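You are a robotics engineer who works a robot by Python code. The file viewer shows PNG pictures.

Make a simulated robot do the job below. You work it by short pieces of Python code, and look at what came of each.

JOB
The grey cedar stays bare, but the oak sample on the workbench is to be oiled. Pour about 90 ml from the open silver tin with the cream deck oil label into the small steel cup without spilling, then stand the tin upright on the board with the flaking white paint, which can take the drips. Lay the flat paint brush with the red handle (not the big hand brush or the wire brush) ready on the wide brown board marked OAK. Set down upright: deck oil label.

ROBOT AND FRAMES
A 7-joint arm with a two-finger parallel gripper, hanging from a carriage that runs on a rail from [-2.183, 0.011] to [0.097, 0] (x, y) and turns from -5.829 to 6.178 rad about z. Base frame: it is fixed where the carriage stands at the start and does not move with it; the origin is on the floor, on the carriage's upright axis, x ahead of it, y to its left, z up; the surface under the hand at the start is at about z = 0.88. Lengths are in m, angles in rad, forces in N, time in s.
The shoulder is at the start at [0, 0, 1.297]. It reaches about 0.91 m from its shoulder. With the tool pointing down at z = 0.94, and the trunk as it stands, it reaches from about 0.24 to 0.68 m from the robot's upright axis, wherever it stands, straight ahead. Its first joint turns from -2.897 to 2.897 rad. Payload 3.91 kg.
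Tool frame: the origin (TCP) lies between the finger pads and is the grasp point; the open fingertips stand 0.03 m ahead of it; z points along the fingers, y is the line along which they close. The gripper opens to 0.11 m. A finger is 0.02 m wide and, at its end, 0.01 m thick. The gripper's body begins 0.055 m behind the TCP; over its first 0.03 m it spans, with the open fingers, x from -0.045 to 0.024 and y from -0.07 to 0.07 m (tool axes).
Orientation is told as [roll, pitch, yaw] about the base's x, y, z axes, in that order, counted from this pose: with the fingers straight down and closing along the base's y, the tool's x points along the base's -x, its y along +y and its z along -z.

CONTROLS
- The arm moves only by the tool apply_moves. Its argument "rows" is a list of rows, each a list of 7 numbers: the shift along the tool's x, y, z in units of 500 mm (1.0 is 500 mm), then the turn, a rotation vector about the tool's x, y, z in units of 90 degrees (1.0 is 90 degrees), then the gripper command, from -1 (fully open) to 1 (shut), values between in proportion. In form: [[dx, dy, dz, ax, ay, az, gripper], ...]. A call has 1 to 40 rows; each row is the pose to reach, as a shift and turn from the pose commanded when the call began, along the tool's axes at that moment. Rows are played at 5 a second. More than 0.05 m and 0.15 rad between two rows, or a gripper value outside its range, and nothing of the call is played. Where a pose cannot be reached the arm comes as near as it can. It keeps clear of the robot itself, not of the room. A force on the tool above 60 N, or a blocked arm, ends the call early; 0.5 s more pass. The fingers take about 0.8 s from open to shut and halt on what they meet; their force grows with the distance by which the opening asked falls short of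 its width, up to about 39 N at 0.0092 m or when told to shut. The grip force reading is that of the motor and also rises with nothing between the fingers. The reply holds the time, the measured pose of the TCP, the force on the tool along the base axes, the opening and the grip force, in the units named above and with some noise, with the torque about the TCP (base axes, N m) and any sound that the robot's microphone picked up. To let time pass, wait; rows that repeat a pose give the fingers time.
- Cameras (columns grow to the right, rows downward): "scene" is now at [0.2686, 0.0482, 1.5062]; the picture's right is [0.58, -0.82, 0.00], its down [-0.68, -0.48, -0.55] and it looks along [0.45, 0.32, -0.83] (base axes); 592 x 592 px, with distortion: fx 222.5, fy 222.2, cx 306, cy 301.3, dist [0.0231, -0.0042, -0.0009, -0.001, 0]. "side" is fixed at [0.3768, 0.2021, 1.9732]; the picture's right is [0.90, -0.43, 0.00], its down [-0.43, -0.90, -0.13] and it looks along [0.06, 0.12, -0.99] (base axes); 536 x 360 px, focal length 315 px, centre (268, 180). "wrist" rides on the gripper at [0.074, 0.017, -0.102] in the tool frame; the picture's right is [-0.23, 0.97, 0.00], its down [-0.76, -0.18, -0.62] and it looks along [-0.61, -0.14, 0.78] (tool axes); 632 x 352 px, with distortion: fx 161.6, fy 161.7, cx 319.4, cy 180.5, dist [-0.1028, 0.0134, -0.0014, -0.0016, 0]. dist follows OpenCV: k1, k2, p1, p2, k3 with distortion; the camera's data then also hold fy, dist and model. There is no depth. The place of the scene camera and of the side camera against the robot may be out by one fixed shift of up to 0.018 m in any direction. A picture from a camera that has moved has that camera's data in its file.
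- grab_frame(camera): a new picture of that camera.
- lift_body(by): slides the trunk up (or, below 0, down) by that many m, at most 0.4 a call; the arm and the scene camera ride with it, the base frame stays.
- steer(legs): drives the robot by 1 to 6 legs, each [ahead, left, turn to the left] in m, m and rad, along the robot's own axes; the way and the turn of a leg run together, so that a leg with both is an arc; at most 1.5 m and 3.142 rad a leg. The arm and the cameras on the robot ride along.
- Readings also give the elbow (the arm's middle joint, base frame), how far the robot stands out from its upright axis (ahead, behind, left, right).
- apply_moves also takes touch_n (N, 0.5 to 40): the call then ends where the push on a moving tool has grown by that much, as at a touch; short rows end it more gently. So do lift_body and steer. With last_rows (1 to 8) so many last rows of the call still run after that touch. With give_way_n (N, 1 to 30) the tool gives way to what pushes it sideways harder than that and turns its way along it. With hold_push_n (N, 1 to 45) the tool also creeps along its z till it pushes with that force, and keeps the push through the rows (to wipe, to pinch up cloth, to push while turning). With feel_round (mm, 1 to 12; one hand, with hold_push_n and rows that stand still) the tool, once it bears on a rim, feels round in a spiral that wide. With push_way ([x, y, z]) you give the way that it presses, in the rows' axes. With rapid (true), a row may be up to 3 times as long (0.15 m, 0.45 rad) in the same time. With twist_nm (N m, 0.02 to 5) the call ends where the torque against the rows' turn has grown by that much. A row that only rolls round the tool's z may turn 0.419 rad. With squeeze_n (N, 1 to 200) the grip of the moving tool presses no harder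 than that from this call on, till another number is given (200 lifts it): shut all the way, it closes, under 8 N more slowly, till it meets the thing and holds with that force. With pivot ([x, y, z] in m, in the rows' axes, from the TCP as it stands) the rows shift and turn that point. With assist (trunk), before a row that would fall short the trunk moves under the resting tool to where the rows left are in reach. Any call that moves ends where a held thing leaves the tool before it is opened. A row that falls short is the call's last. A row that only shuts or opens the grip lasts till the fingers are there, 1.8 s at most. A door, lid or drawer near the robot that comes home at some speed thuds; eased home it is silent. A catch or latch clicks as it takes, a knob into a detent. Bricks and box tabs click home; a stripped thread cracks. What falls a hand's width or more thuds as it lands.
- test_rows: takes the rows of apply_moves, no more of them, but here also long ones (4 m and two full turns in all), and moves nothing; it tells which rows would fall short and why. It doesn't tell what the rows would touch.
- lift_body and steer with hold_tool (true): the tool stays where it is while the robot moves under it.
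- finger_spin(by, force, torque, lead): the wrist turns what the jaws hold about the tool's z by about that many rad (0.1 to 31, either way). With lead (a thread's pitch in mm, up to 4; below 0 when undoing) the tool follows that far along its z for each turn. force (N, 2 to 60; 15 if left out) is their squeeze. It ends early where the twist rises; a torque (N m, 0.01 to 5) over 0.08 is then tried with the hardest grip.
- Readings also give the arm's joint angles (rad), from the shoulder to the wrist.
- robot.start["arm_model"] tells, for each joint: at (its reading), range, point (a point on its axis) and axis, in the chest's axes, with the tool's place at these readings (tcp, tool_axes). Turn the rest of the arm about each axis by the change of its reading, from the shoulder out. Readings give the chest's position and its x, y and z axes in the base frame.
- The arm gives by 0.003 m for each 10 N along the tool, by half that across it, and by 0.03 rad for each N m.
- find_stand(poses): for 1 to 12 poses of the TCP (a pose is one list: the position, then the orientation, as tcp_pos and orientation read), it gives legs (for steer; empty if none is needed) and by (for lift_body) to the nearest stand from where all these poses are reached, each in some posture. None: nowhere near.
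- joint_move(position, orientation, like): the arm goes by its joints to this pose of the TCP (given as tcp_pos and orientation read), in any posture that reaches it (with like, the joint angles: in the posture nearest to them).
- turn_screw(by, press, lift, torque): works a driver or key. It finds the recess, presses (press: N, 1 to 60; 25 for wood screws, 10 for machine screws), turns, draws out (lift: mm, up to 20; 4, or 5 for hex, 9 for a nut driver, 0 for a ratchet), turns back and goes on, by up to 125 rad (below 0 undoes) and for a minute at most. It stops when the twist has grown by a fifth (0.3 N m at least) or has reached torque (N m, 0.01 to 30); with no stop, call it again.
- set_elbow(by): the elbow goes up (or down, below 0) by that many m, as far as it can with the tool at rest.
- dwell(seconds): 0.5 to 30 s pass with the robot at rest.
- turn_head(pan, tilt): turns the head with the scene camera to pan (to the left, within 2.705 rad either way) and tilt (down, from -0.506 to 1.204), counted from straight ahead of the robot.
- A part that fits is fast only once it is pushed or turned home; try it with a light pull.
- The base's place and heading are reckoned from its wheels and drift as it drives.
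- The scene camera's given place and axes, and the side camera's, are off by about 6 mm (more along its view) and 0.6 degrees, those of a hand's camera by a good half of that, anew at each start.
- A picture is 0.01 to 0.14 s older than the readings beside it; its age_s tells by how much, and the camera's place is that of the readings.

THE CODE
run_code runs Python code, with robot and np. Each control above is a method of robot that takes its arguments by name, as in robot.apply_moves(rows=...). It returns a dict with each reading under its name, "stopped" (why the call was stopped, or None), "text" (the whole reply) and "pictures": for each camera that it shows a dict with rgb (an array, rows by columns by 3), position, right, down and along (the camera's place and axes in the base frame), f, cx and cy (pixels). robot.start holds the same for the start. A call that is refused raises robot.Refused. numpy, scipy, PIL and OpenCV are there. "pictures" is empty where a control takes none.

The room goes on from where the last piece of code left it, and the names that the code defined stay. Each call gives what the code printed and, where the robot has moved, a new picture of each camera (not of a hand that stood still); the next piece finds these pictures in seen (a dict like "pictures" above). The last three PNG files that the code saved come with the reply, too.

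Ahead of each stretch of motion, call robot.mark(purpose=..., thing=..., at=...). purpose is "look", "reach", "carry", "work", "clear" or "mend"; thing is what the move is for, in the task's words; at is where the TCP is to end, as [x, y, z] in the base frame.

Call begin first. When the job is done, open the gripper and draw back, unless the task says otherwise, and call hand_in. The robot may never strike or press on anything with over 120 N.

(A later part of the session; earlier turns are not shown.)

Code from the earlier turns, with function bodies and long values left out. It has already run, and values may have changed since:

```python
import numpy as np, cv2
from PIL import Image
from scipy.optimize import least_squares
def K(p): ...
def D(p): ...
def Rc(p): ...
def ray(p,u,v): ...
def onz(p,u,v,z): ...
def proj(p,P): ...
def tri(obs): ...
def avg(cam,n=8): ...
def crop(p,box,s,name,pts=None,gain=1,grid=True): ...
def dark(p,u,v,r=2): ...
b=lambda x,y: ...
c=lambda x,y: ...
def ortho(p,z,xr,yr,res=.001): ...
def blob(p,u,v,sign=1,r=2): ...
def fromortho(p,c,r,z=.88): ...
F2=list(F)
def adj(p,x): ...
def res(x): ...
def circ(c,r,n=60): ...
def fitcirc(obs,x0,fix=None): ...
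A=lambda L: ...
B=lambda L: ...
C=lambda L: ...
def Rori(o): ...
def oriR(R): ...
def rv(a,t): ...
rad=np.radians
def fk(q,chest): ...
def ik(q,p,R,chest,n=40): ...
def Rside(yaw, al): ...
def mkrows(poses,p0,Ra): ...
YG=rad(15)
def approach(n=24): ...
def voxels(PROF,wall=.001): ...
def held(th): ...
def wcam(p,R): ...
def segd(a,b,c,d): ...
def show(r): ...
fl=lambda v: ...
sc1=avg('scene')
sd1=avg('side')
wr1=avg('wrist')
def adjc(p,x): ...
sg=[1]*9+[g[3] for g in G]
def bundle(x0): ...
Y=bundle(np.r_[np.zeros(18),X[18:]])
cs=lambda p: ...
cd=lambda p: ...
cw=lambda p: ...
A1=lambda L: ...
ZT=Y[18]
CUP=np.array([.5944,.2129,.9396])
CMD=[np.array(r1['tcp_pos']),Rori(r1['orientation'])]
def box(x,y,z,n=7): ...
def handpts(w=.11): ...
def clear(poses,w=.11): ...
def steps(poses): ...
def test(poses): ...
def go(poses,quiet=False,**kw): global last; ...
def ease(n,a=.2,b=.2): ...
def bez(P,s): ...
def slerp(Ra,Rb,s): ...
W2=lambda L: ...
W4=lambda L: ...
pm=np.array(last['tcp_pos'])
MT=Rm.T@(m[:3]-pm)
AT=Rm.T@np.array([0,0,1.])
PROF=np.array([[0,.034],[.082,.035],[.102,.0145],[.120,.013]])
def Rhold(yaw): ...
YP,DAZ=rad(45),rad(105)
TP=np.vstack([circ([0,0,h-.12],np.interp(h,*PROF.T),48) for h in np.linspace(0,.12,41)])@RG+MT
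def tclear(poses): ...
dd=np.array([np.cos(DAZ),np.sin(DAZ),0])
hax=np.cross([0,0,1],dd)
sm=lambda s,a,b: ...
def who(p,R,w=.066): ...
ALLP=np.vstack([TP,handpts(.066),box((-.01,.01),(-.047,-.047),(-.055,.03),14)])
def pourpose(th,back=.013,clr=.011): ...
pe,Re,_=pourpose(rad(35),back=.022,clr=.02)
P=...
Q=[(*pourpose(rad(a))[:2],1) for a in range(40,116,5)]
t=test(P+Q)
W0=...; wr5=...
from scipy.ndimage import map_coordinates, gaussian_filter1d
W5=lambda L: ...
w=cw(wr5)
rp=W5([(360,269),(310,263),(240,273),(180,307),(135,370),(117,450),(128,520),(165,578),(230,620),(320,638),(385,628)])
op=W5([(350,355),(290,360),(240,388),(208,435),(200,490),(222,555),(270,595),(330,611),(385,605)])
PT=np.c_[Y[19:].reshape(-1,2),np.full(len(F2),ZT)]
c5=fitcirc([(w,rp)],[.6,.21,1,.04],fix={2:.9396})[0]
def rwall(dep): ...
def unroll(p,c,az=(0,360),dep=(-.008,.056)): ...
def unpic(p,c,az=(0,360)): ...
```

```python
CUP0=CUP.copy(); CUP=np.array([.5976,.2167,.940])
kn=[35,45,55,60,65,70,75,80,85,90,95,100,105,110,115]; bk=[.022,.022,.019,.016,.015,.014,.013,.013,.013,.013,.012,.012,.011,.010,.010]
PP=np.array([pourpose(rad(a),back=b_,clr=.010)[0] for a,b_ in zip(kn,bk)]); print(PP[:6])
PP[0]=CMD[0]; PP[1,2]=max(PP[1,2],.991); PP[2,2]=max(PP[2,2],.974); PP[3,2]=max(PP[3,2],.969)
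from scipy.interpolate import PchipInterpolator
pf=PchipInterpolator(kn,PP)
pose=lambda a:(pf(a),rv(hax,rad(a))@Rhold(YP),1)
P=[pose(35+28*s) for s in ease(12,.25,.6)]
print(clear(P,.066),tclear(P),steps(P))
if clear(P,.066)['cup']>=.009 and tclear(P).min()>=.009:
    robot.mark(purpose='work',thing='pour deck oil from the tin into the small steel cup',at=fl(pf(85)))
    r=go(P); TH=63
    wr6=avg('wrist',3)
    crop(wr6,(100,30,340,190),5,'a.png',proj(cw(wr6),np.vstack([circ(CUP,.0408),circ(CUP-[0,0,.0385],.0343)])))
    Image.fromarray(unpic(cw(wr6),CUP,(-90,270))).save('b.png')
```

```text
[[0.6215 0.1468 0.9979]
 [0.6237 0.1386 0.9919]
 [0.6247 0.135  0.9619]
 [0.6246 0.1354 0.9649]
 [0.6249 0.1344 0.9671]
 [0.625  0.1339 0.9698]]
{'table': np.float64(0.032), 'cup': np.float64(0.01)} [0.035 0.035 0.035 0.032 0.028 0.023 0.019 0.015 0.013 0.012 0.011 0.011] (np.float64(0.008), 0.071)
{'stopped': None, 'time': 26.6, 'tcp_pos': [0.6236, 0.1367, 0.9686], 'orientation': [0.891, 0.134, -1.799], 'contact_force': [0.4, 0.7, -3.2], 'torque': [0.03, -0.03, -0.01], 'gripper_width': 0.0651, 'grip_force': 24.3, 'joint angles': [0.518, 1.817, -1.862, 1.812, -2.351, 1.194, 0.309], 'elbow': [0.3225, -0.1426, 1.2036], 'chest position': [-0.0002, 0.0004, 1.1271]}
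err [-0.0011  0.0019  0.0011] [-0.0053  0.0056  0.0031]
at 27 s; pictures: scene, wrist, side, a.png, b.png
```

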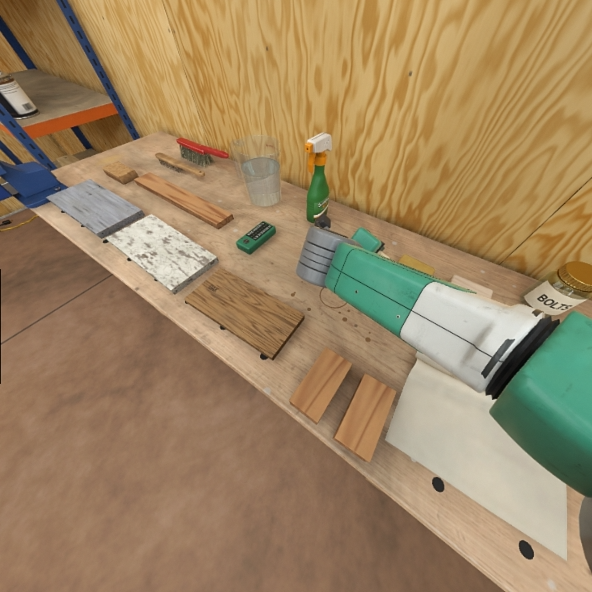

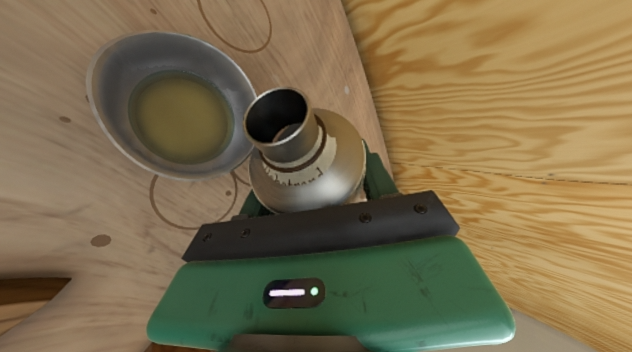

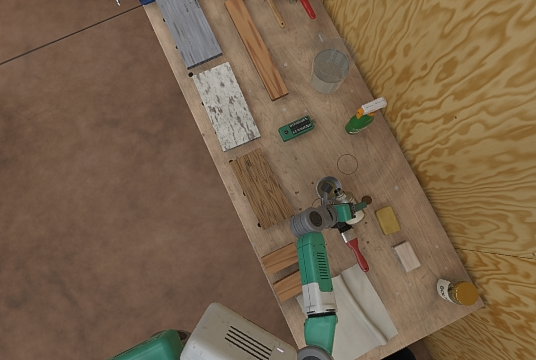

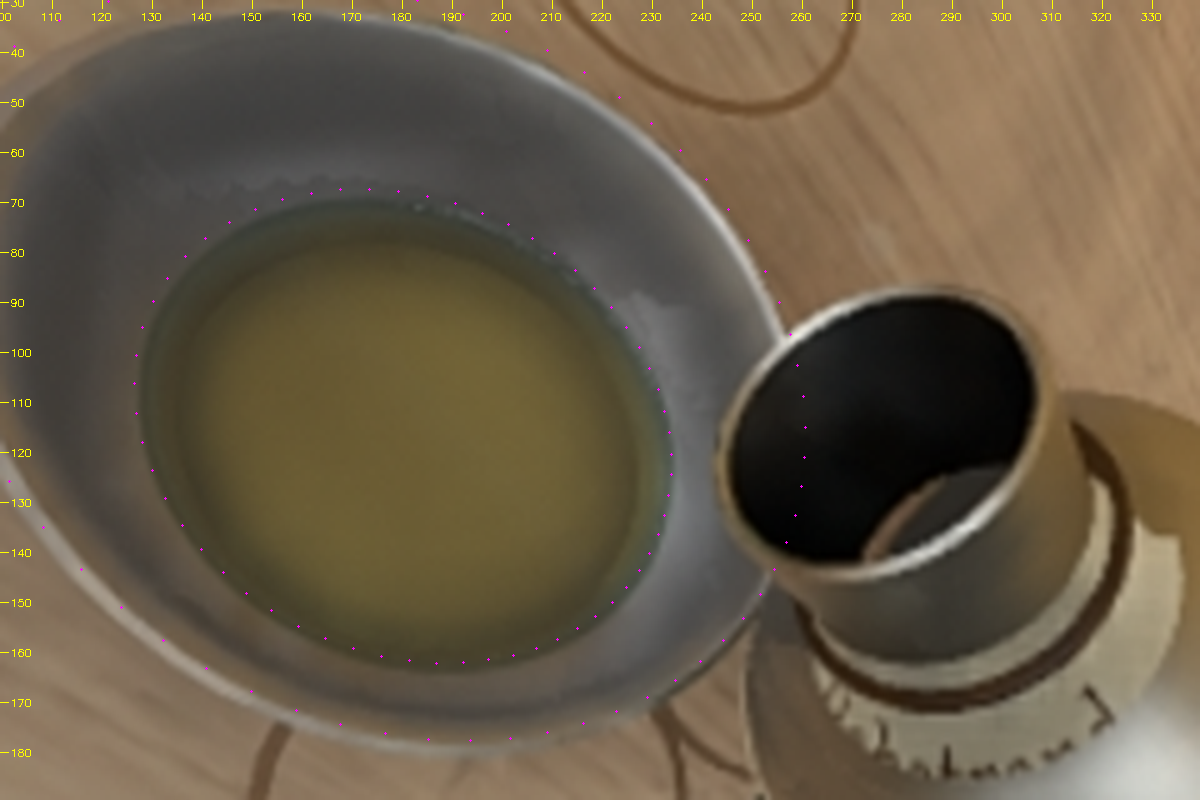

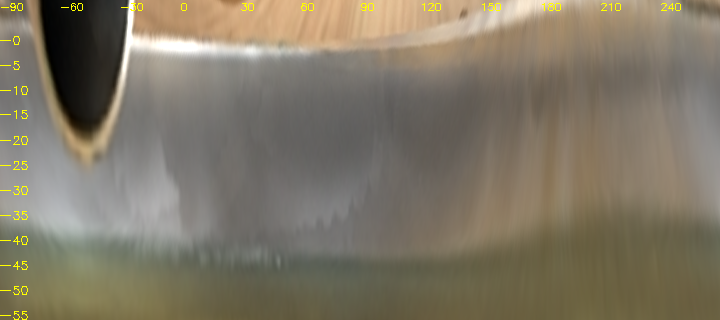

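```python
W6=lambda L:[(100+x/5-.5,30+y/5-.5) for x,y in L]
w=cw(wr6)
op=W6([(350,198),(270,206),(195,252),(152,320),(138,400),(155,490),(215,578),(320,652),(440,674),(560,645),(645,570),(675,470),(660,380),(600,295),(500,228)])
def samp(p,P,img):
    uv=proj(p,P.reshape(-1,3)); v=map_coordinates(img,[uv[:,1],uv[:,0]],order=1,mode='nearest')
    ok=(uv[:,1]>2)&(uv[:,0]>2)&~((uv[:,0]>239)&(uv[:,1]>82))
    return v.reshape(P.shape[:-1]),ok.reshape(P.shape[:-1]),uv.reshape(*P.shape[:-1],2)
def rimpts(p,c):
    a=np.radians(np.arange(-30,135,5)); r=np.arange(.036,.047,.0001); Az,Rr=np.meshgrid(a,r,indexing='ij')
    im=cv2.GaussianBlur(np.asarray(p['rgb'],np.float32),(0,0),.6); f=(im[...,0]-im[...,2])/(im.sum(2)+1)
    v,ok,uv=samp(p,np.stack([c[0]+Rr*np.cos(Az),c[1]+Rr*np.sin(Az),0*Az+c[2]],-1),f)
    g=gaussian_filter1d(v,4,axis=1,order=1); return [tuple(uv[i,g[i].argmax()]) for i in range(len(a)) if ok[i].all()]
crop(wr6,(70,20,280,190),6,'a.png',rimpts(w,CUP)+op,gain=1.5)
for z in(.896,.899,.902): print('oil',fitcirc([(w,op)],[.6,.21,1,.04],fix={2:z}))
print('ring',fitcirc([(w,W6([(570,10),(660,85),(750,110),(830,75),(853,15)]))],[.71,.26,1,.04],fix={2:ZT,3:.0355}))
for j,uv,r_ in((0,(228,193),3),(8,(167,195),3),(4,(101,240),9),(9,(346,91),4)): print(onz(w,*blob(wr6,*uv,sg[j],r_),ZT),PT[j])
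```

```text
oil (array([0.5979, 0.2159, 0.896 , 0.036 ]), np.float64(0.00042335263090216216))
oil (array([0.5974, 0.2158, 0.899 , 0.0353]), np.float64(0.0004153697320527943))
oil (array([0.5968, 0.2157, 0.902 , 0.0346]), np.float64(0.00040738683320878255))
ring (array([0.7058, 0.2655, 0.8793, 0.0355]), np.float64(0.00010860341497743308))
[0.5737 0.1446 0.8793] [0.6284 0.1415 0.8793]
[0.538  0.1827 0.8793] [0.5752 0.1378 0.8793]
[0.4891 0.1943 0.8793] [0.5113 0.1088 0.8793]
[0.8204 0.1211 0.8793] [0.8192 0.1152 0.8793]
at 27 s; pictures: a.png
```

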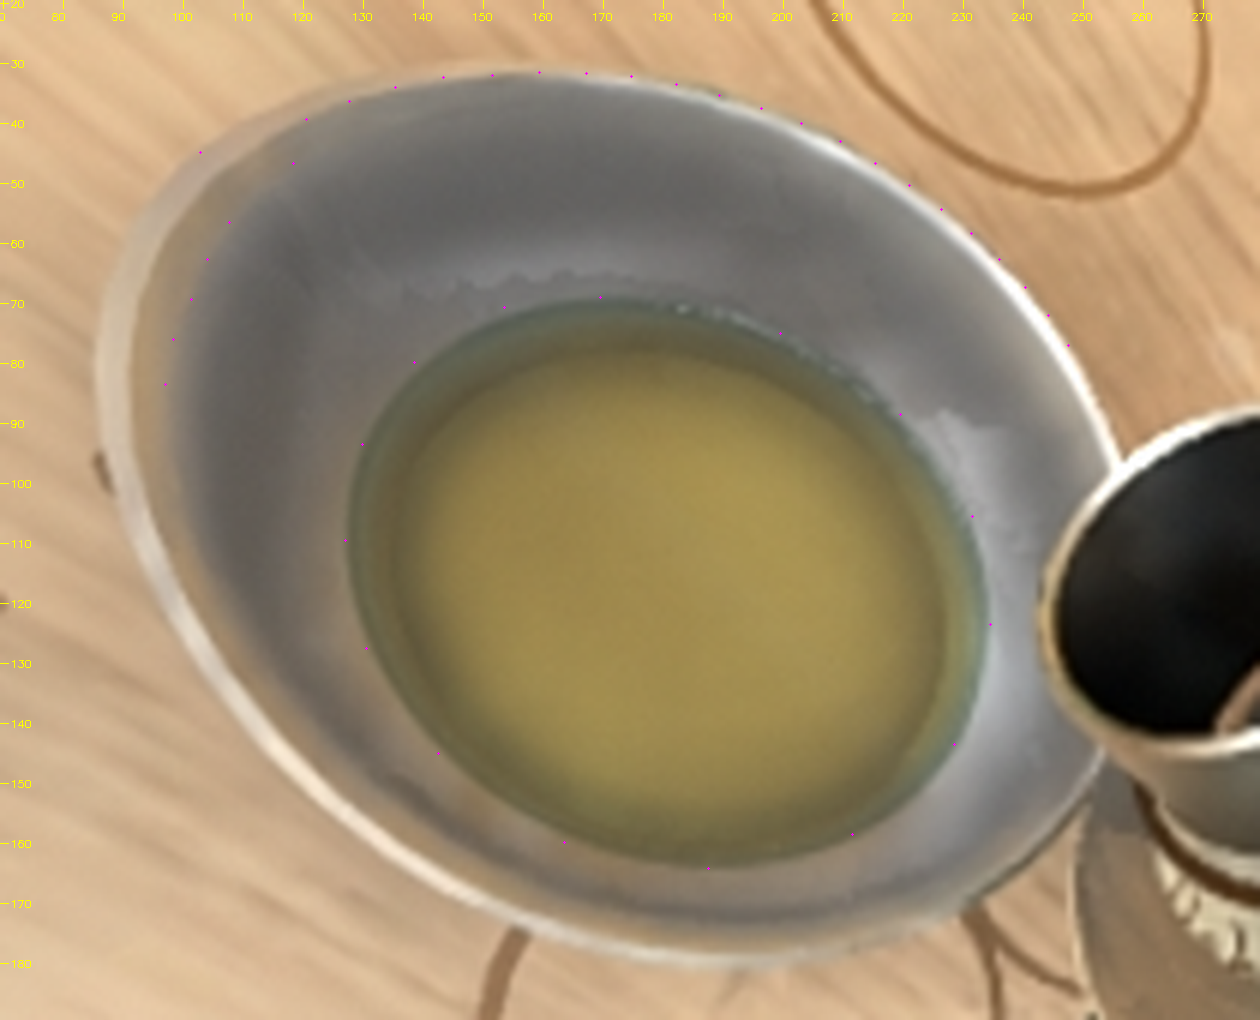

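```python
W7=lambda L:[(70+x/6-.5,20+y/6-.5) for x,y in L]
ro=W7([(1115,455),(1068,345),(940,208),(760,108),(540,68),(400,70),(280,100),(180,165),(110,280),(95,380),(120,515),(190,660),(290,785),(420,890),(600,957),(750,967),(900,938),(1000,888),(1090,795)])
ri=W7([(1040,325),(930,215),(760,118),(300,118),(200,180),(145,270),(130,380),(155,510),(220,650),(310,765),(440,875),(600,940),(750,952)])
for z in(.937,.94,.943): print('out',fitcirc([(w,ro)],[.6,.21,1,.04],fix={2:z}),'in',fitcirc([(w,ri)],[.6,.21,1,.04],fix={2:z}))
print(w['position'])
def oilpts(p,c,dmin=.004,dmax=.048):
    a=np.radians(np.arange(-40,260,6)); d=np.arange(dmin,dmax,.0002); Az,Dp=np.meshgrid(a,d,indexing='ij'); Rr=rwall(Dp)
    im=cv2.GaussianBlur(np.asarray(p['rgb'],np.float32),(0,0),.8); f=(im[...,1]-.35*im[...,0]-.65*im[...,2])/(im.sum(2)+1)-.05*np.log(im.sum(2)+1)
    v,ok,uv=samp(p,np.stack([c[0]+Rr*np.cos(Az),c[1]+Rr*np.sin(Az),c[2]-Dp],-1),f)
    g=gaussian_filter1d(v,3,axis=1,order=1)*ok; prof=g[7:30].mean(0); d0=d[prof.argmax()]
    g=g*(np.abs(d-d0)<.005); return [tuple(uv[i,g[i].argmax()]) for i in range(len(a)) if g[i].max()>0],d0
co=fitcirc([(w,ro)],[.6,.21,1,.04],fix={2:.94})[0]
o,d0=oilpts(w,co); print(d0,fitcirc([(w,o)],[.6,.21,.9,.035],fix={0:co[0],1:co[1]}),fitcirc([(w,op)],[.6,.21,.9,.035],fix={0:co[0],1:co[1]}))
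crop(wr6,(70,20,280,190),6,'a.png',o+ro,gain=1.5); Image.fromarray(unpic(w,co,(-90,270))).save('b.png')
```

```text
out (array([0.5967, 0.2154, 0.937 , 0.0419]), np.float64(0.0002789637649590878)) in (array([0.5971, 0.2156, 0.937 , 0.0406]), np.float64(0.00025979270766419006))
out (array([0.5961, 0.2153, 0.94  , 0.0408]), np.float64(0.00027187731100410616)) in (array([0.5964, 0.2154, 0.94  , 0.0395]), np.float64(0.00025319325175587296))
out (array([0.5954, 0.2152, 0.943 , 0.0398]), np.float64(0.0002647908571027843)) in (array([0.5957, 0.2153, 0.943 , 0.0385]), np.float64(0.00024659379586851397))
[0.5707 0.2105 1.0551]
0.040199999999999944 (array([0.5961, 0.2153, 0.9036, 0.0338]), np.float64(0.0003009360386814833)) (array([0.5961, 0.2153, 0.9069, 0.0335]), np.float64(0.000432601226142153))
at 27 s; pictures: a.png, b.png
```

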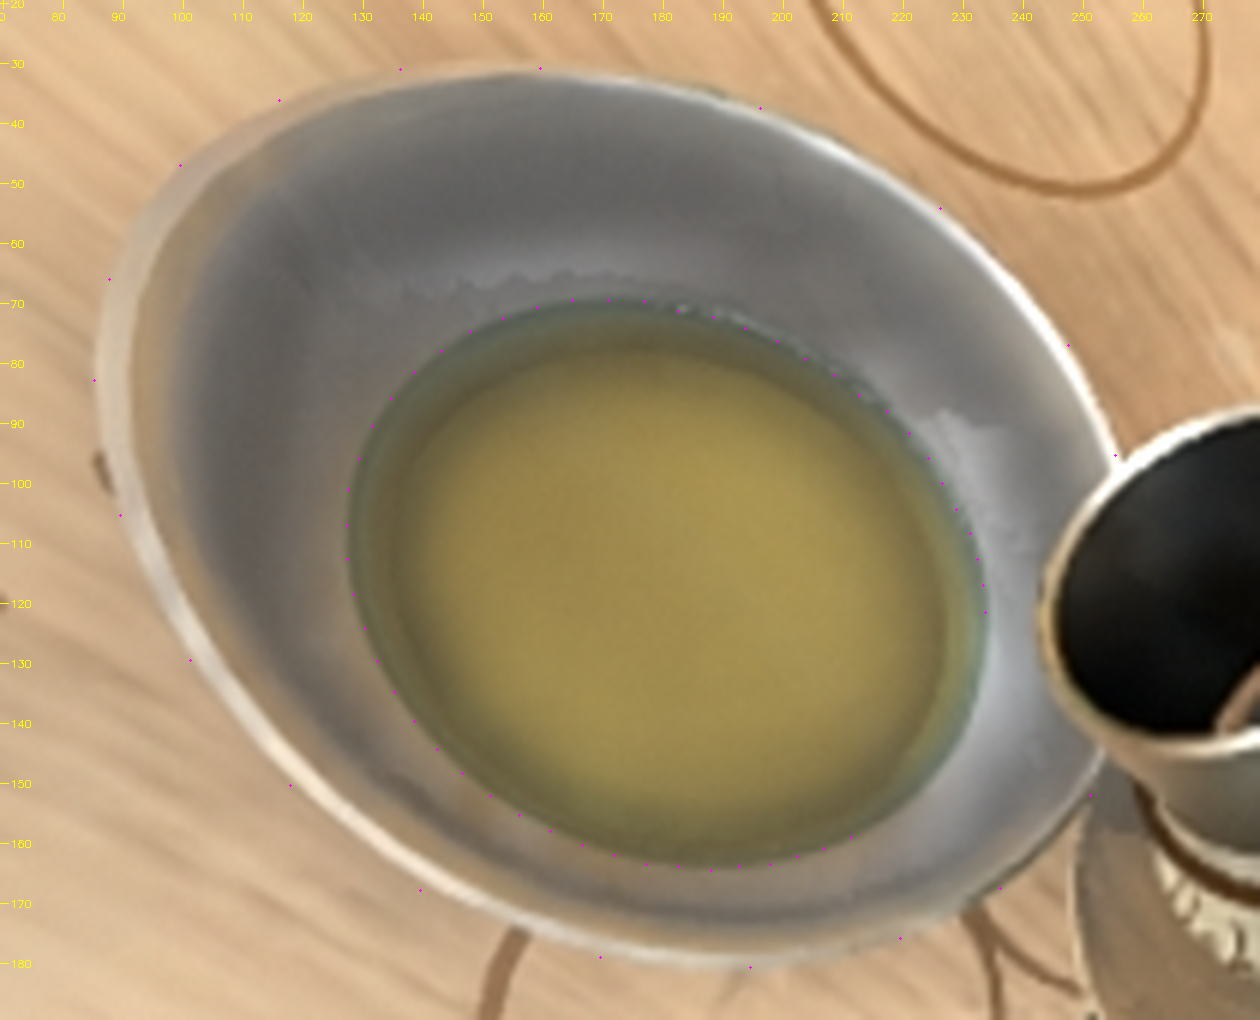

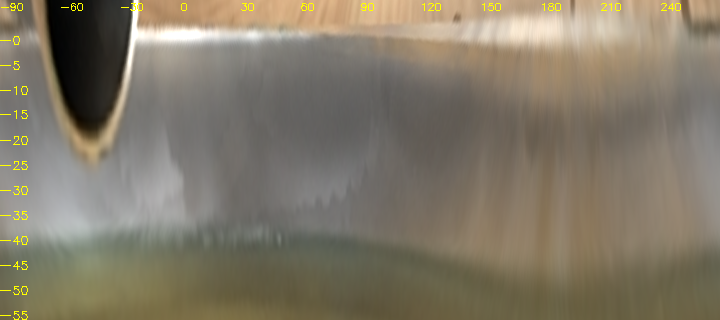

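```python
def rwall(dep): return .0393-.0049*dep/.038
def gauge(p,c=None):
    c=co if c is None else c
    for it in range(3):
        o,d0=oilpts(p,c)
        rays=[ray(p,*uv) for uv in o]; O=rays[0][0]; Dr=np.array([x[1] for x in rays])
        def f(x):
            Pp=O+Dr*((.94-x[2]-O[2])/Dr[:,2])[:,None]; return (np.linalg.norm(Pp[:,:2]-x[:2],axis=1)-rwall(x[2]))/.0004
        s=least_squares(f,[c[0],c[1],d0],loss='cauchy',x_scale=.001); c=np.r_[s.x[:2],.94]
    return s.x,float(np.median(np.abs(s.fun))),o
g0=gauge(w); D0=g0[0][2]; print(g0[:2])
def vol(d): x=np.linspace(d,D0,50); return float(np.mean(np.pi*rwall(x)**2)*(D0-d)*1e6)
def tilt(r): return float(np.degrees(np.arccos((Rori(r['orientation'])@AT)[2])))
def look(p,name='a.png'):
    g=gauge(cw(p)); print('level',g[0],round(g[1],2),'ml',round(vol(g[0][2]),1)); crop(p,(40,0,340,190),4,name,g[2],gain=1.4); return vol(g[0][2])
P=[pose(63+13*s) for s in ease(18,.1,.1)]
r=go(P); TH=76; print(tilt(r)); look(r['pictures']['wrist'])
```

```text
(array([0.5967, 0.2155, 0.0389]), 0.32709054053935493)
{'stopped': None, 'time': 31.0, 'tcp_pos': [0.6226, 0.1348, 0.9755], 'orientation': [0.996, -0.061, -1.799], 'contact_force': [0.5, 0.1, -2.7], 'torque': [-0.02, -0.03, -0.01], 'gripper_width': 0.0651, 'grip_force': 23.8, 'joint angles': [0.431, 1.862, -1.939, 1.801, -2.396, 1.323, 0.262], 'elbow': [0.3267, -0.111, 1.2164], 'chest position': [-0.0002, 0.0006, 1.1271]}
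err [-0.0024  0.0009  0.002 ] [ 0.0003  0.0061 -0.0022]
75.89221852522336
Traceback (most recent call last):
  File "code20", line 18, in <module>
    r=go(P); TH=76; print(tilt(r)); look(r['pictures']['wrist'])
                                         ~~~~~~~~~~~~~^^^^^^^^^
KeyError: 'wrist'
at 31 s; pictures: scene, wrist, side
```

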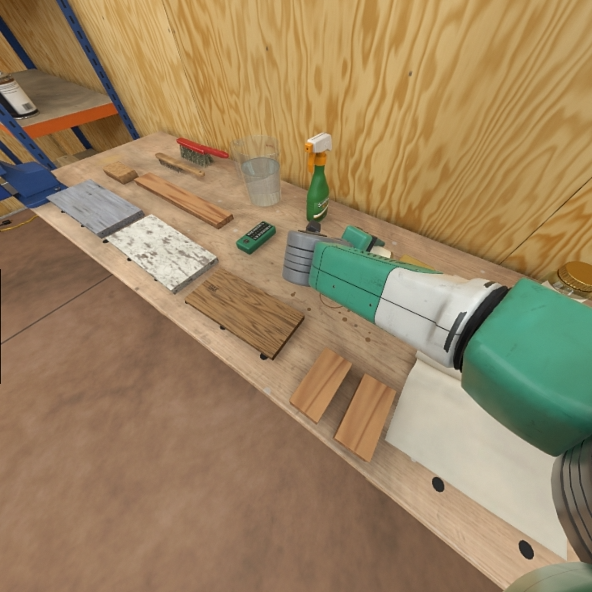

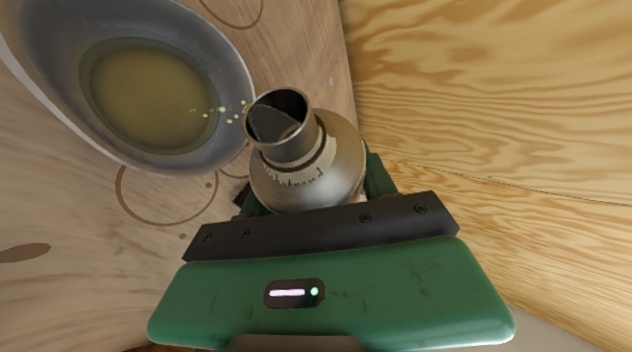

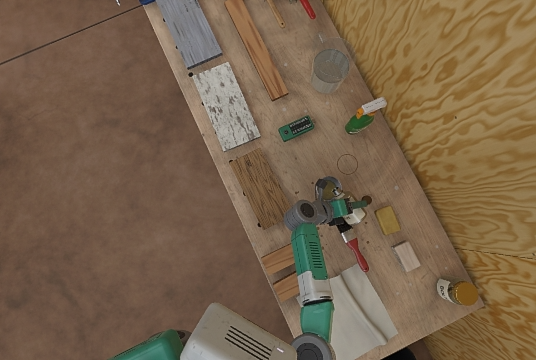

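```python
pa=seen['wrist']; pb=robot.grab_frame(camera='wrist')['pictures']['wrist']
look(pa,'a.png'); look(pb,'b.png')
```

```text
level [0.5969 0.2144 0.038 ] 0.29 ml 3.2
level [0.5969 0.2143 0.0368] 0.16 ml 8.0
at 34 s; pictures: a.png, b.png
```

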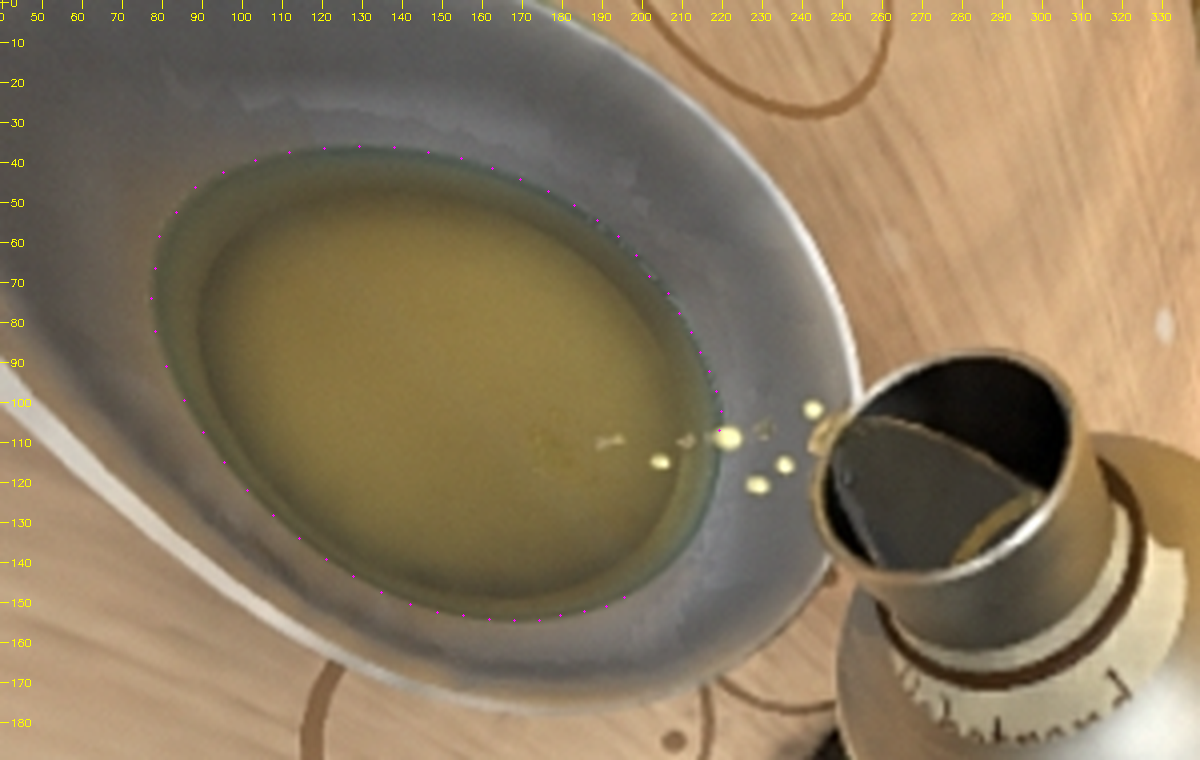

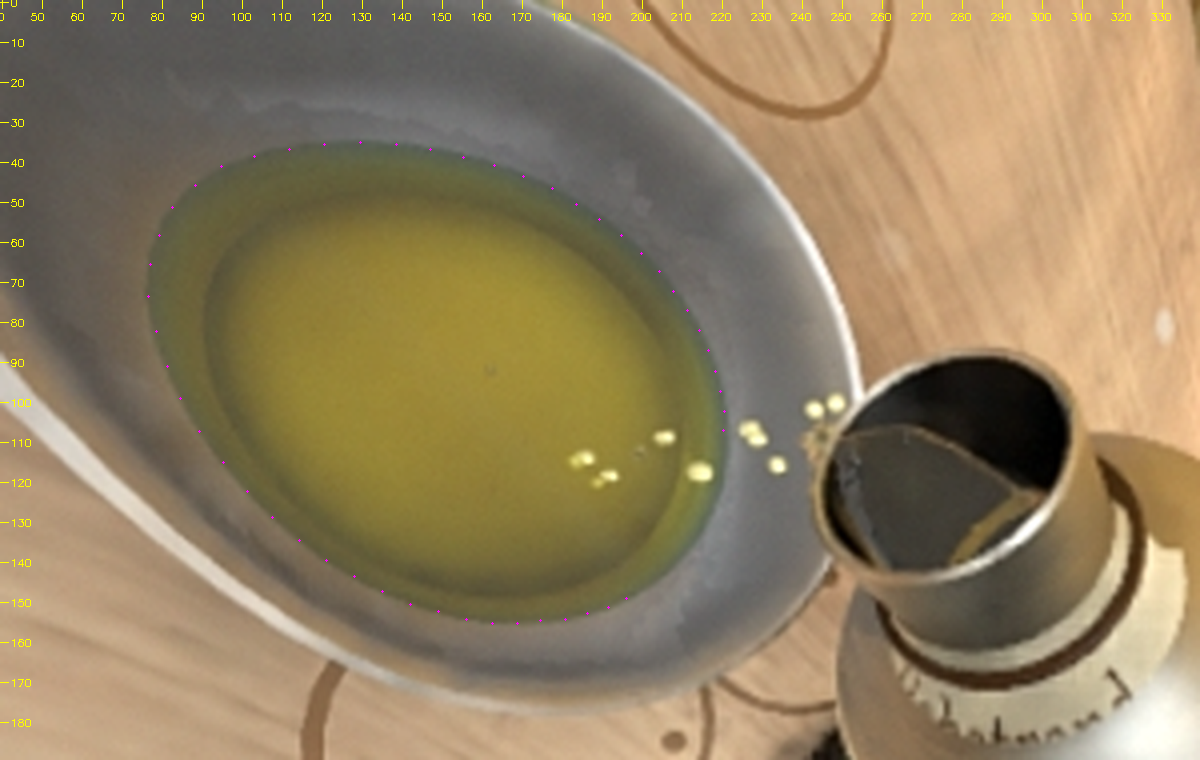

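```python
P=[pose(76+8*s) for s in ease(16,.1,.1)]
r=go(P); TH=84; print(tilt(r)); pa=robot.grab_frame(camera='wrist')['pictures']['wrist']; look(pa,'a.png')
Image.fromarray(unpic(cw(pa),np.r_[gauge(cw(pa))[0][:2],.94],(-90,270))).save('b.png')
```

```text
{'stopped': None, 'time': 40.3, 'tcp_pos': [0.6222, 0.1343, 0.9767], 'orientation': [1.069, -0.183, -1.803], 'contact_force': [-0.2, 0.0, -2.9], 'torque': [0.01, -0.02, 0.01], 'gripper_width': 0.065, 'grip_force': 24.1, 'joint angles': [0.379, 1.883, -1.997, 1.794, -2.433, 1.396, 0.232], 'elbow': [0.3308, -0.0946, 1.2208], 'chest position': [-0.0002, 0.0006, 1.1271]}
err [-0.0028  0.0006  0.0005] [-0.0001 -0.0005  0.0023]
84.01258465262443
level [0.5972 0.2139 0.0312] 0.35 ml 29.2
at 41 s; pictures: scene, wrist, side, a.png, b.png
```

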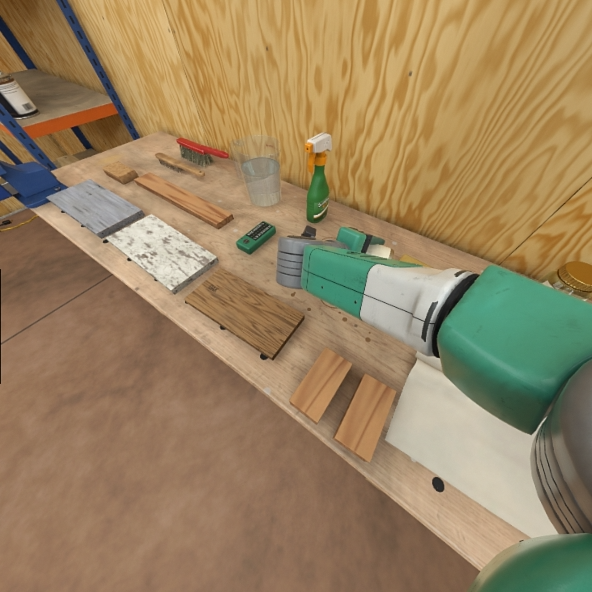

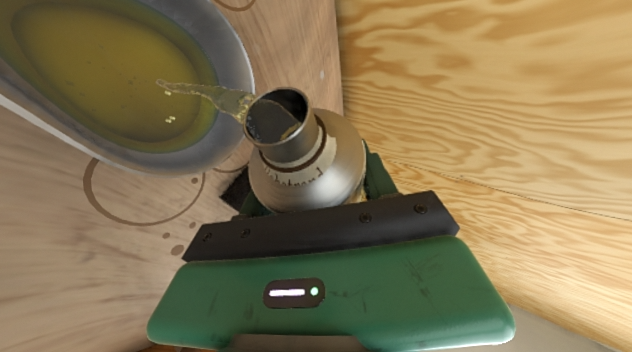

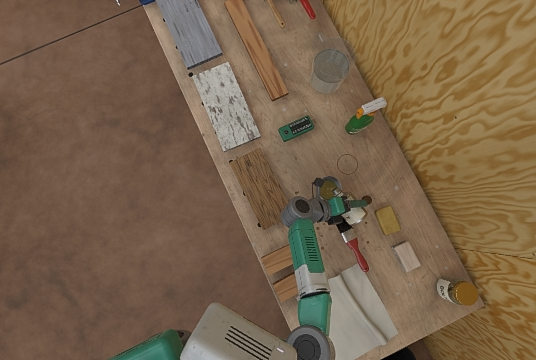

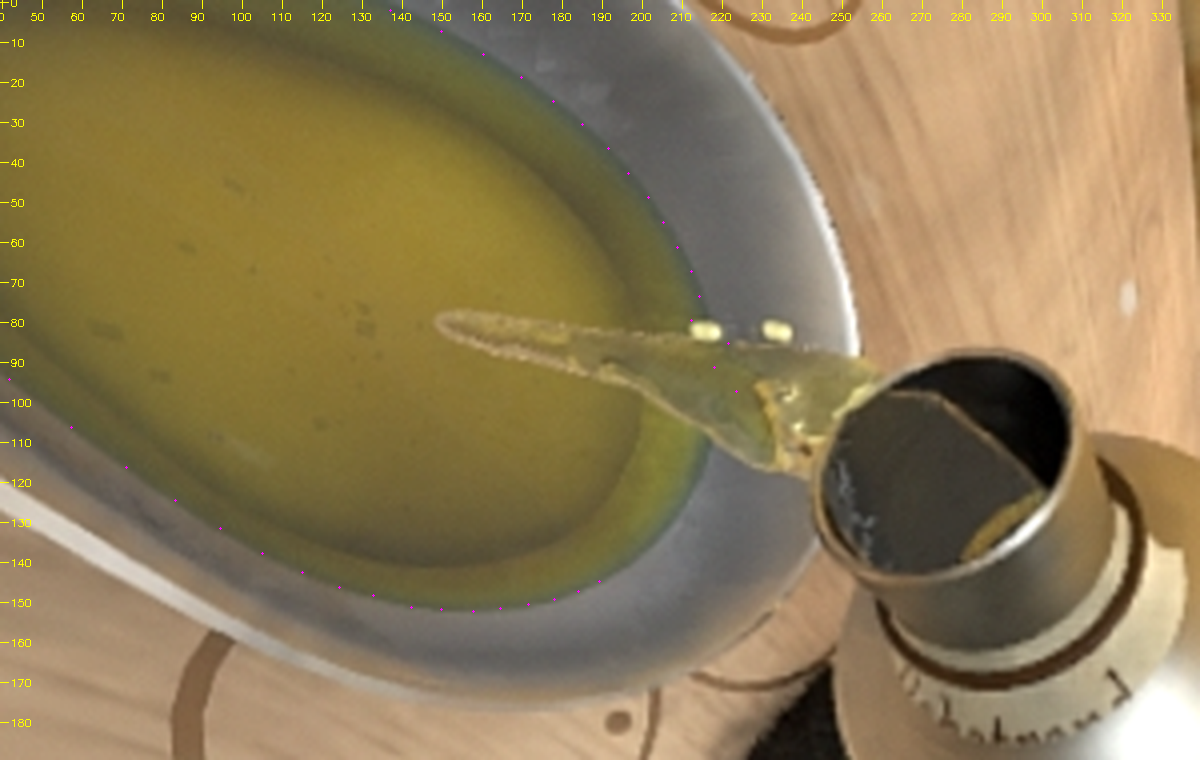

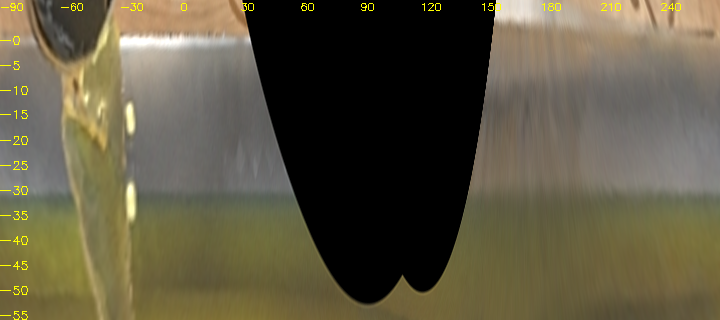

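```python
import time
def oilpts(p,c,dmin=.007,dmax=.045):
    a=np.radians(np.r_[np.arange(-24,150,4),np.arange(170,284,4)]); d=np.arange(dmin,dmax,.0002); Az,Dp=np.meshgrid(a,d,indexing='ij'); Rr=rwall(Dp)
    im=cv2.GaussianBlur(np.asarray(p['rgb'],np.float32),(0,0),.8); f=(im[...,1]-.35*im[...,0]-.65*im[...,2])/(im.sum(2)+1)-.05*np.log(im.sum(2)+1)
    v,ok,uv=samp(p,np.stack([c[0]+Rr*np.cos(Az),c[1]+Rr*np.sin(Az),c[2]-Dp],-1),f)
    g=gaussian_filter1d(v,3,axis=1,order=1)*ok; full=ok.all(1); prof=g[full].mean(0)
    i0=np.argmax(prof>.7*prof.max()); d0=d[i0]+.0005
    g=g*(np.abs(d-d0)<.003); k=np.abs(d-d0)<.003
    return [tuple(uv[i,g[i].argmax()]) for i in range(len(a)) if g[i].max()>0 and ok[i,k].all()],d0
co=np.array([.5972,.2139,.94])
def rd():
    p=robot.grab_frame(camera='wrist')['pictures']['wrist']; g=gauge(cw(p)); return vol(g[0][2]),g,p
LOG=[]
try:
    v,g,p=rd(); print('now',v,g[:2])
    if v<68:
        r=go([pose(84+3.5*s) for s in ease(8,.1,.1)],quiet=True); TH=87.5; print(r['time'],tilt(r))
    prev=None
    for i in range(30):
        v,g,p=rd(); LOG.append(p); step=0 if prev is None else np.clip(v-prev,0,8); prev=v
        print(round(v,1),g[0],round(g[1],2))
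        if v+max(2,.9*step)>=89: break
        r=robot.dwell(seconds=.5); print('  t',r['time'],r['mean force'])
finally:
    r=go([pose(TH+(63-TH)*s) for s in (.22,.5,.75,.92,1)]); TH=63
wr7=avg('wrist',3); co=np.array([.5967,.2155,.94]); look(wr7,'a.png'); print('baseline',gauge(cw(wr6))[:2])
crop(LOG[-1],(40,0,340,190),4,'b.png',gain=1.4)
```

```text
now 50.824465584720265 (array([0.5974, 0.2139, 0.0258]), 0.25194040936735856)
45.8 87.6509199777863
63.2 [0.5973 0.2155 0.0228] 0.07
  t 46.8 [-0.1, -0.08, -2.07]
71.2 [0.5972 0.2157 0.0209] 0.17
  t 47.7 [-0.15, -0.13, -1.9]
75.4 [0.5973 0.2157 0.0199] 0.25
  t 48.7 [-0.13, 0.07, -2.07]
78.9 [0.5973 0.2158 0.0191] 0.2
  t 49.7 [0.15, 0.57, -2.0]
80.7 [0.5973 0.2157 0.0187] 0.3
  t 50.7 [0.0, -0.45, -1.84]
82.7 [0.5973 0.2157 0.0182] 0.24
  t 51.6 [-0.19, 0.09, -1.72]
84.5 [0.5974 0.2156 0.0178] 0.23
  t 52.6 [-0.19, 0.04, -1.68]
86.0 [0.5973 0.2158 0.0174] 0.2
  t 53.6 [-0.2, -0.07, -1.46]
86.6 [0.5973 0.2157 0.0173] 0.22
  t 54.6 [0.31, -0.47, -1.6]
87.7 [0.5973 0.2157 0.017 ] 0.18
{'stopped': None, 'time': 56.4, 'tcp_pos': [0.6229, 0.1361, 0.9694], 'orientation': [0.895, 0.139, -1.801], 'contact_force': [-0.4, 0.3, -0.9], 'torque': [0.0, 0.03, 0.0], 'gripper_width': 0.065, 'grip_force': 24.0, 'joint angles': [0.515, 1.824, -1.868, 1.817, -2.353, 1.196, 0.325], 'elbow': [0.3209, -0.1405, 1.2048], 'chest position': [-0.0002, -0.0005, 1.1257]}
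err [-0.0018  0.0013  0.0019] [-0.0013  0.0006  0.0005]
level [0.5971 0.2155 0.0177] 0.14 ml 84.7
baseline (array([0.5966, 0.2155, 0.0389]), 0.3767239970799141)
at 57 s; pictures: scene, wrist, side, a.png, b.png
```

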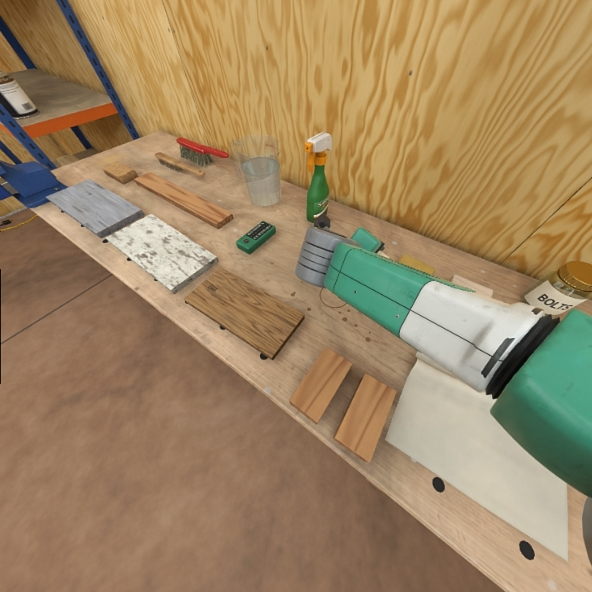

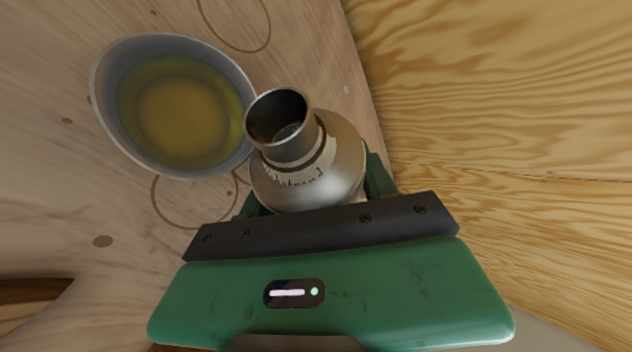

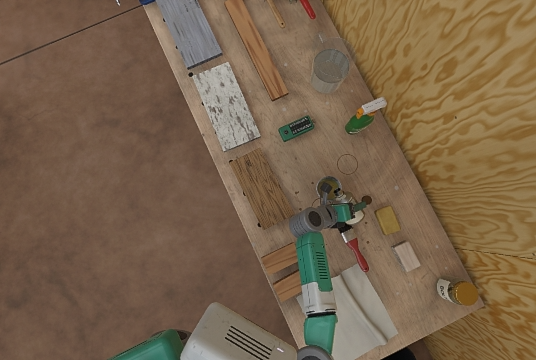

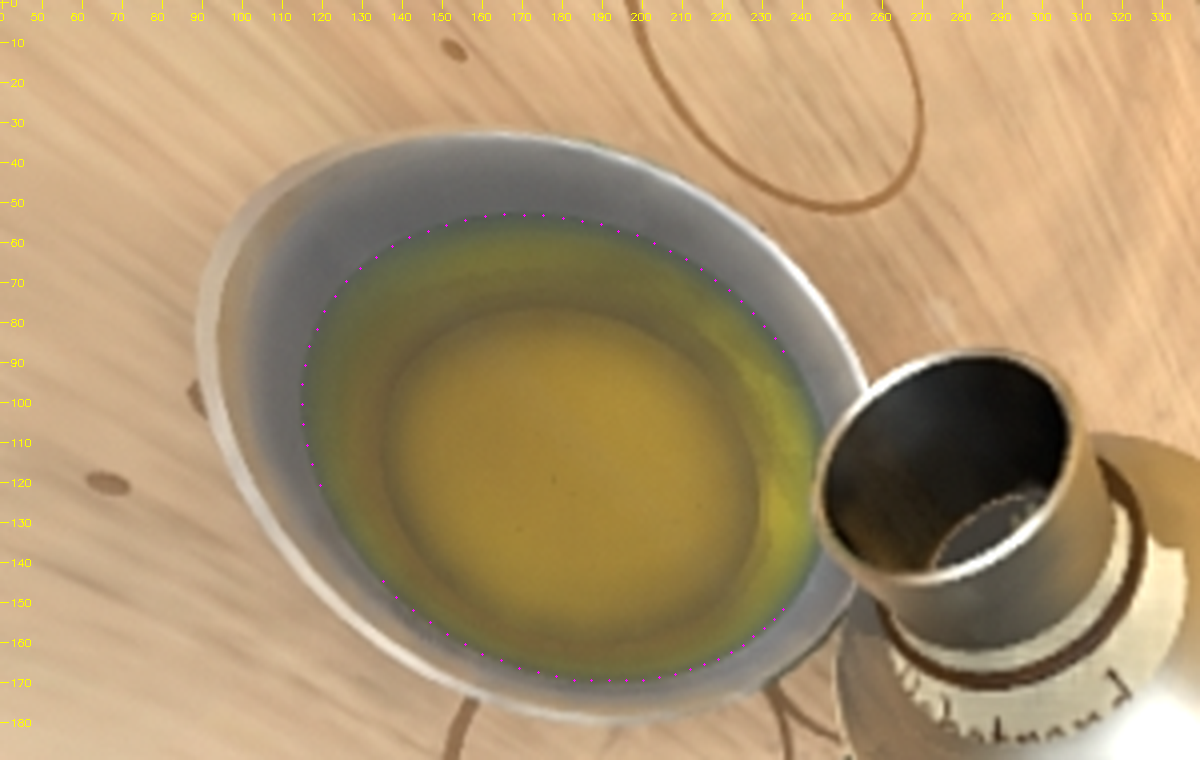

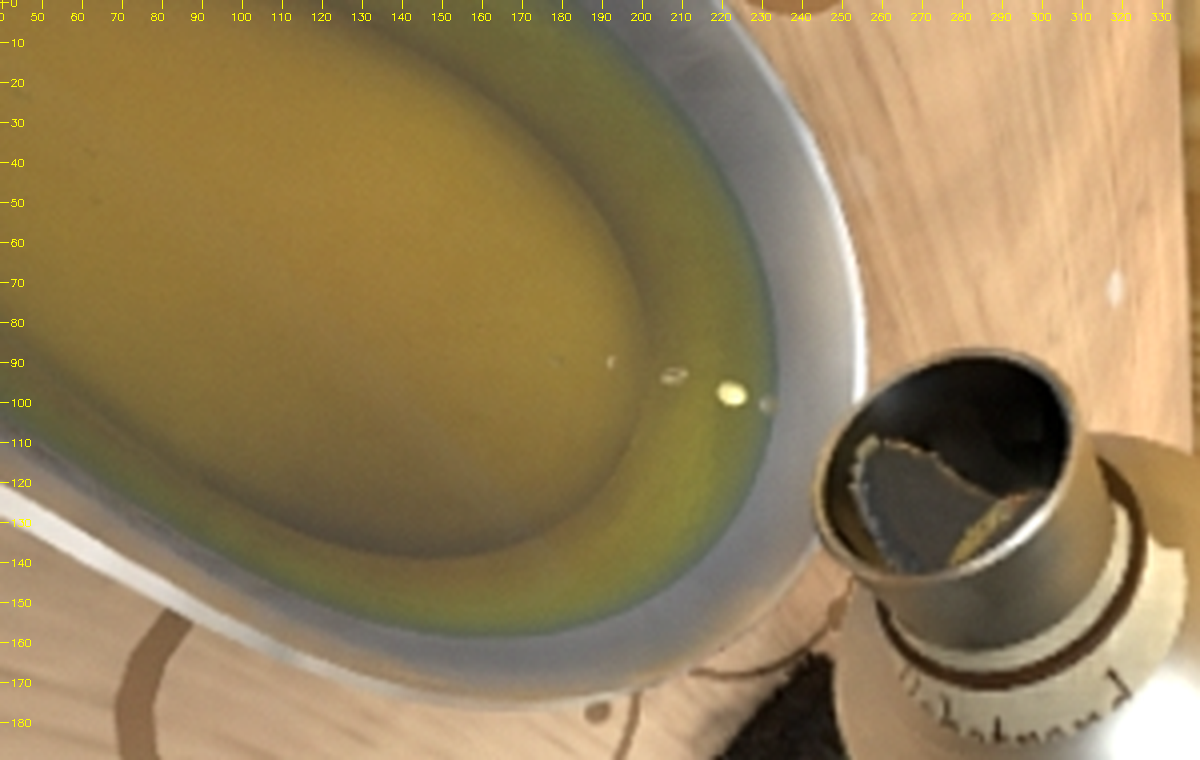

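```python
r=robot.dwell(seconds=4); show(r); W1=r['mean force']; print('grams',(W1[2]-W0[2])/9.81*1000)
wr8=avg('wrist',4); 
for p in(wr6,wr7,wr8):
    w=cw(p); g=gauge(w)
    a=np.radians(np.r_[np.arange(-28,50,4),np.arange(130,215,4)]); rr=np.arange(.037,.043,.00005); Az,Rr=np.meshgrid(a,rr,indexing='ij')
    v,ok,uv=samp(w,np.stack([.5963+Rr*np.cos(Az),.2153+Rr*np.sin(Az),0*Az+.94],-1),np.asarray(p['rgb'],float)[...,2])
    v=gaussian_filter1d(v,8,axis=1); pts=[tuple(uv[i,v[i].argmax()]) for i in range(len(a))]
    c=fitcirc([(w,pts)],[.6,.21,.94,.04],fix={3:.0401}); print(g[0],c)
    w2=dict(w); w2['position']=w['position']+[0,0,.94-c[0][2]]; print('  rim-tied depth',gauge(w2)[0][2],vol(gauge(w2)[0][2]))
crop(sc1,(95,200,315,370),5,'a.png'); crop(sd1,(175,50,305,240),6,'b.png',gain=1.3)
```

```text
{'stopped': None, 'time': 60.6, 'tcp_pos': [0.623, 0.1359, 0.9693], 'orientation': [0.896, 0.138, -1.806], 'contact_force': [-0.4, -0.1, -1.2], 'mean force': [-0.03, 0.0, -1.83], 'torque': [0.02, 0.03, 0.0], 'gripper_width': 0.065, 'grip_force': 23.8, 'joint angles': [0.515, 1.824, -1.868, 1.817, -2.353, 1.197, 0.325], 'elbow': [0.3209, -0.1405, 1.2048], 'chest position': [-0.0001, -0.0005, 1.1257]}
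grams 73.39449541284401
[0.5966 0.2155 0.0389] (array([0.5962, 0.2156, 0.9392, 0.0401]), np.float64(0.0004049955951579274))
  rim-tied depth 0.0383643872547411 2.0279383025554023
[0.5971 0.2155 0.0177] (array([0.5961, 0.2156, 0.9395, 0.0401]), np.float64(0.00044243472528730375))
  rim-tied depth 0.017374759676255243 86.14055940874866
[0.5968 0.2156 0.0186] (array([0.5961, 0.2157, 0.9396, 0.0401]), np.float64(0.0004411570615515778))
  rim-tied depth 0.0183287784904211 82.03767738906322
at 61 s; pictures: scene, wrist, side, a.png, b.png
```

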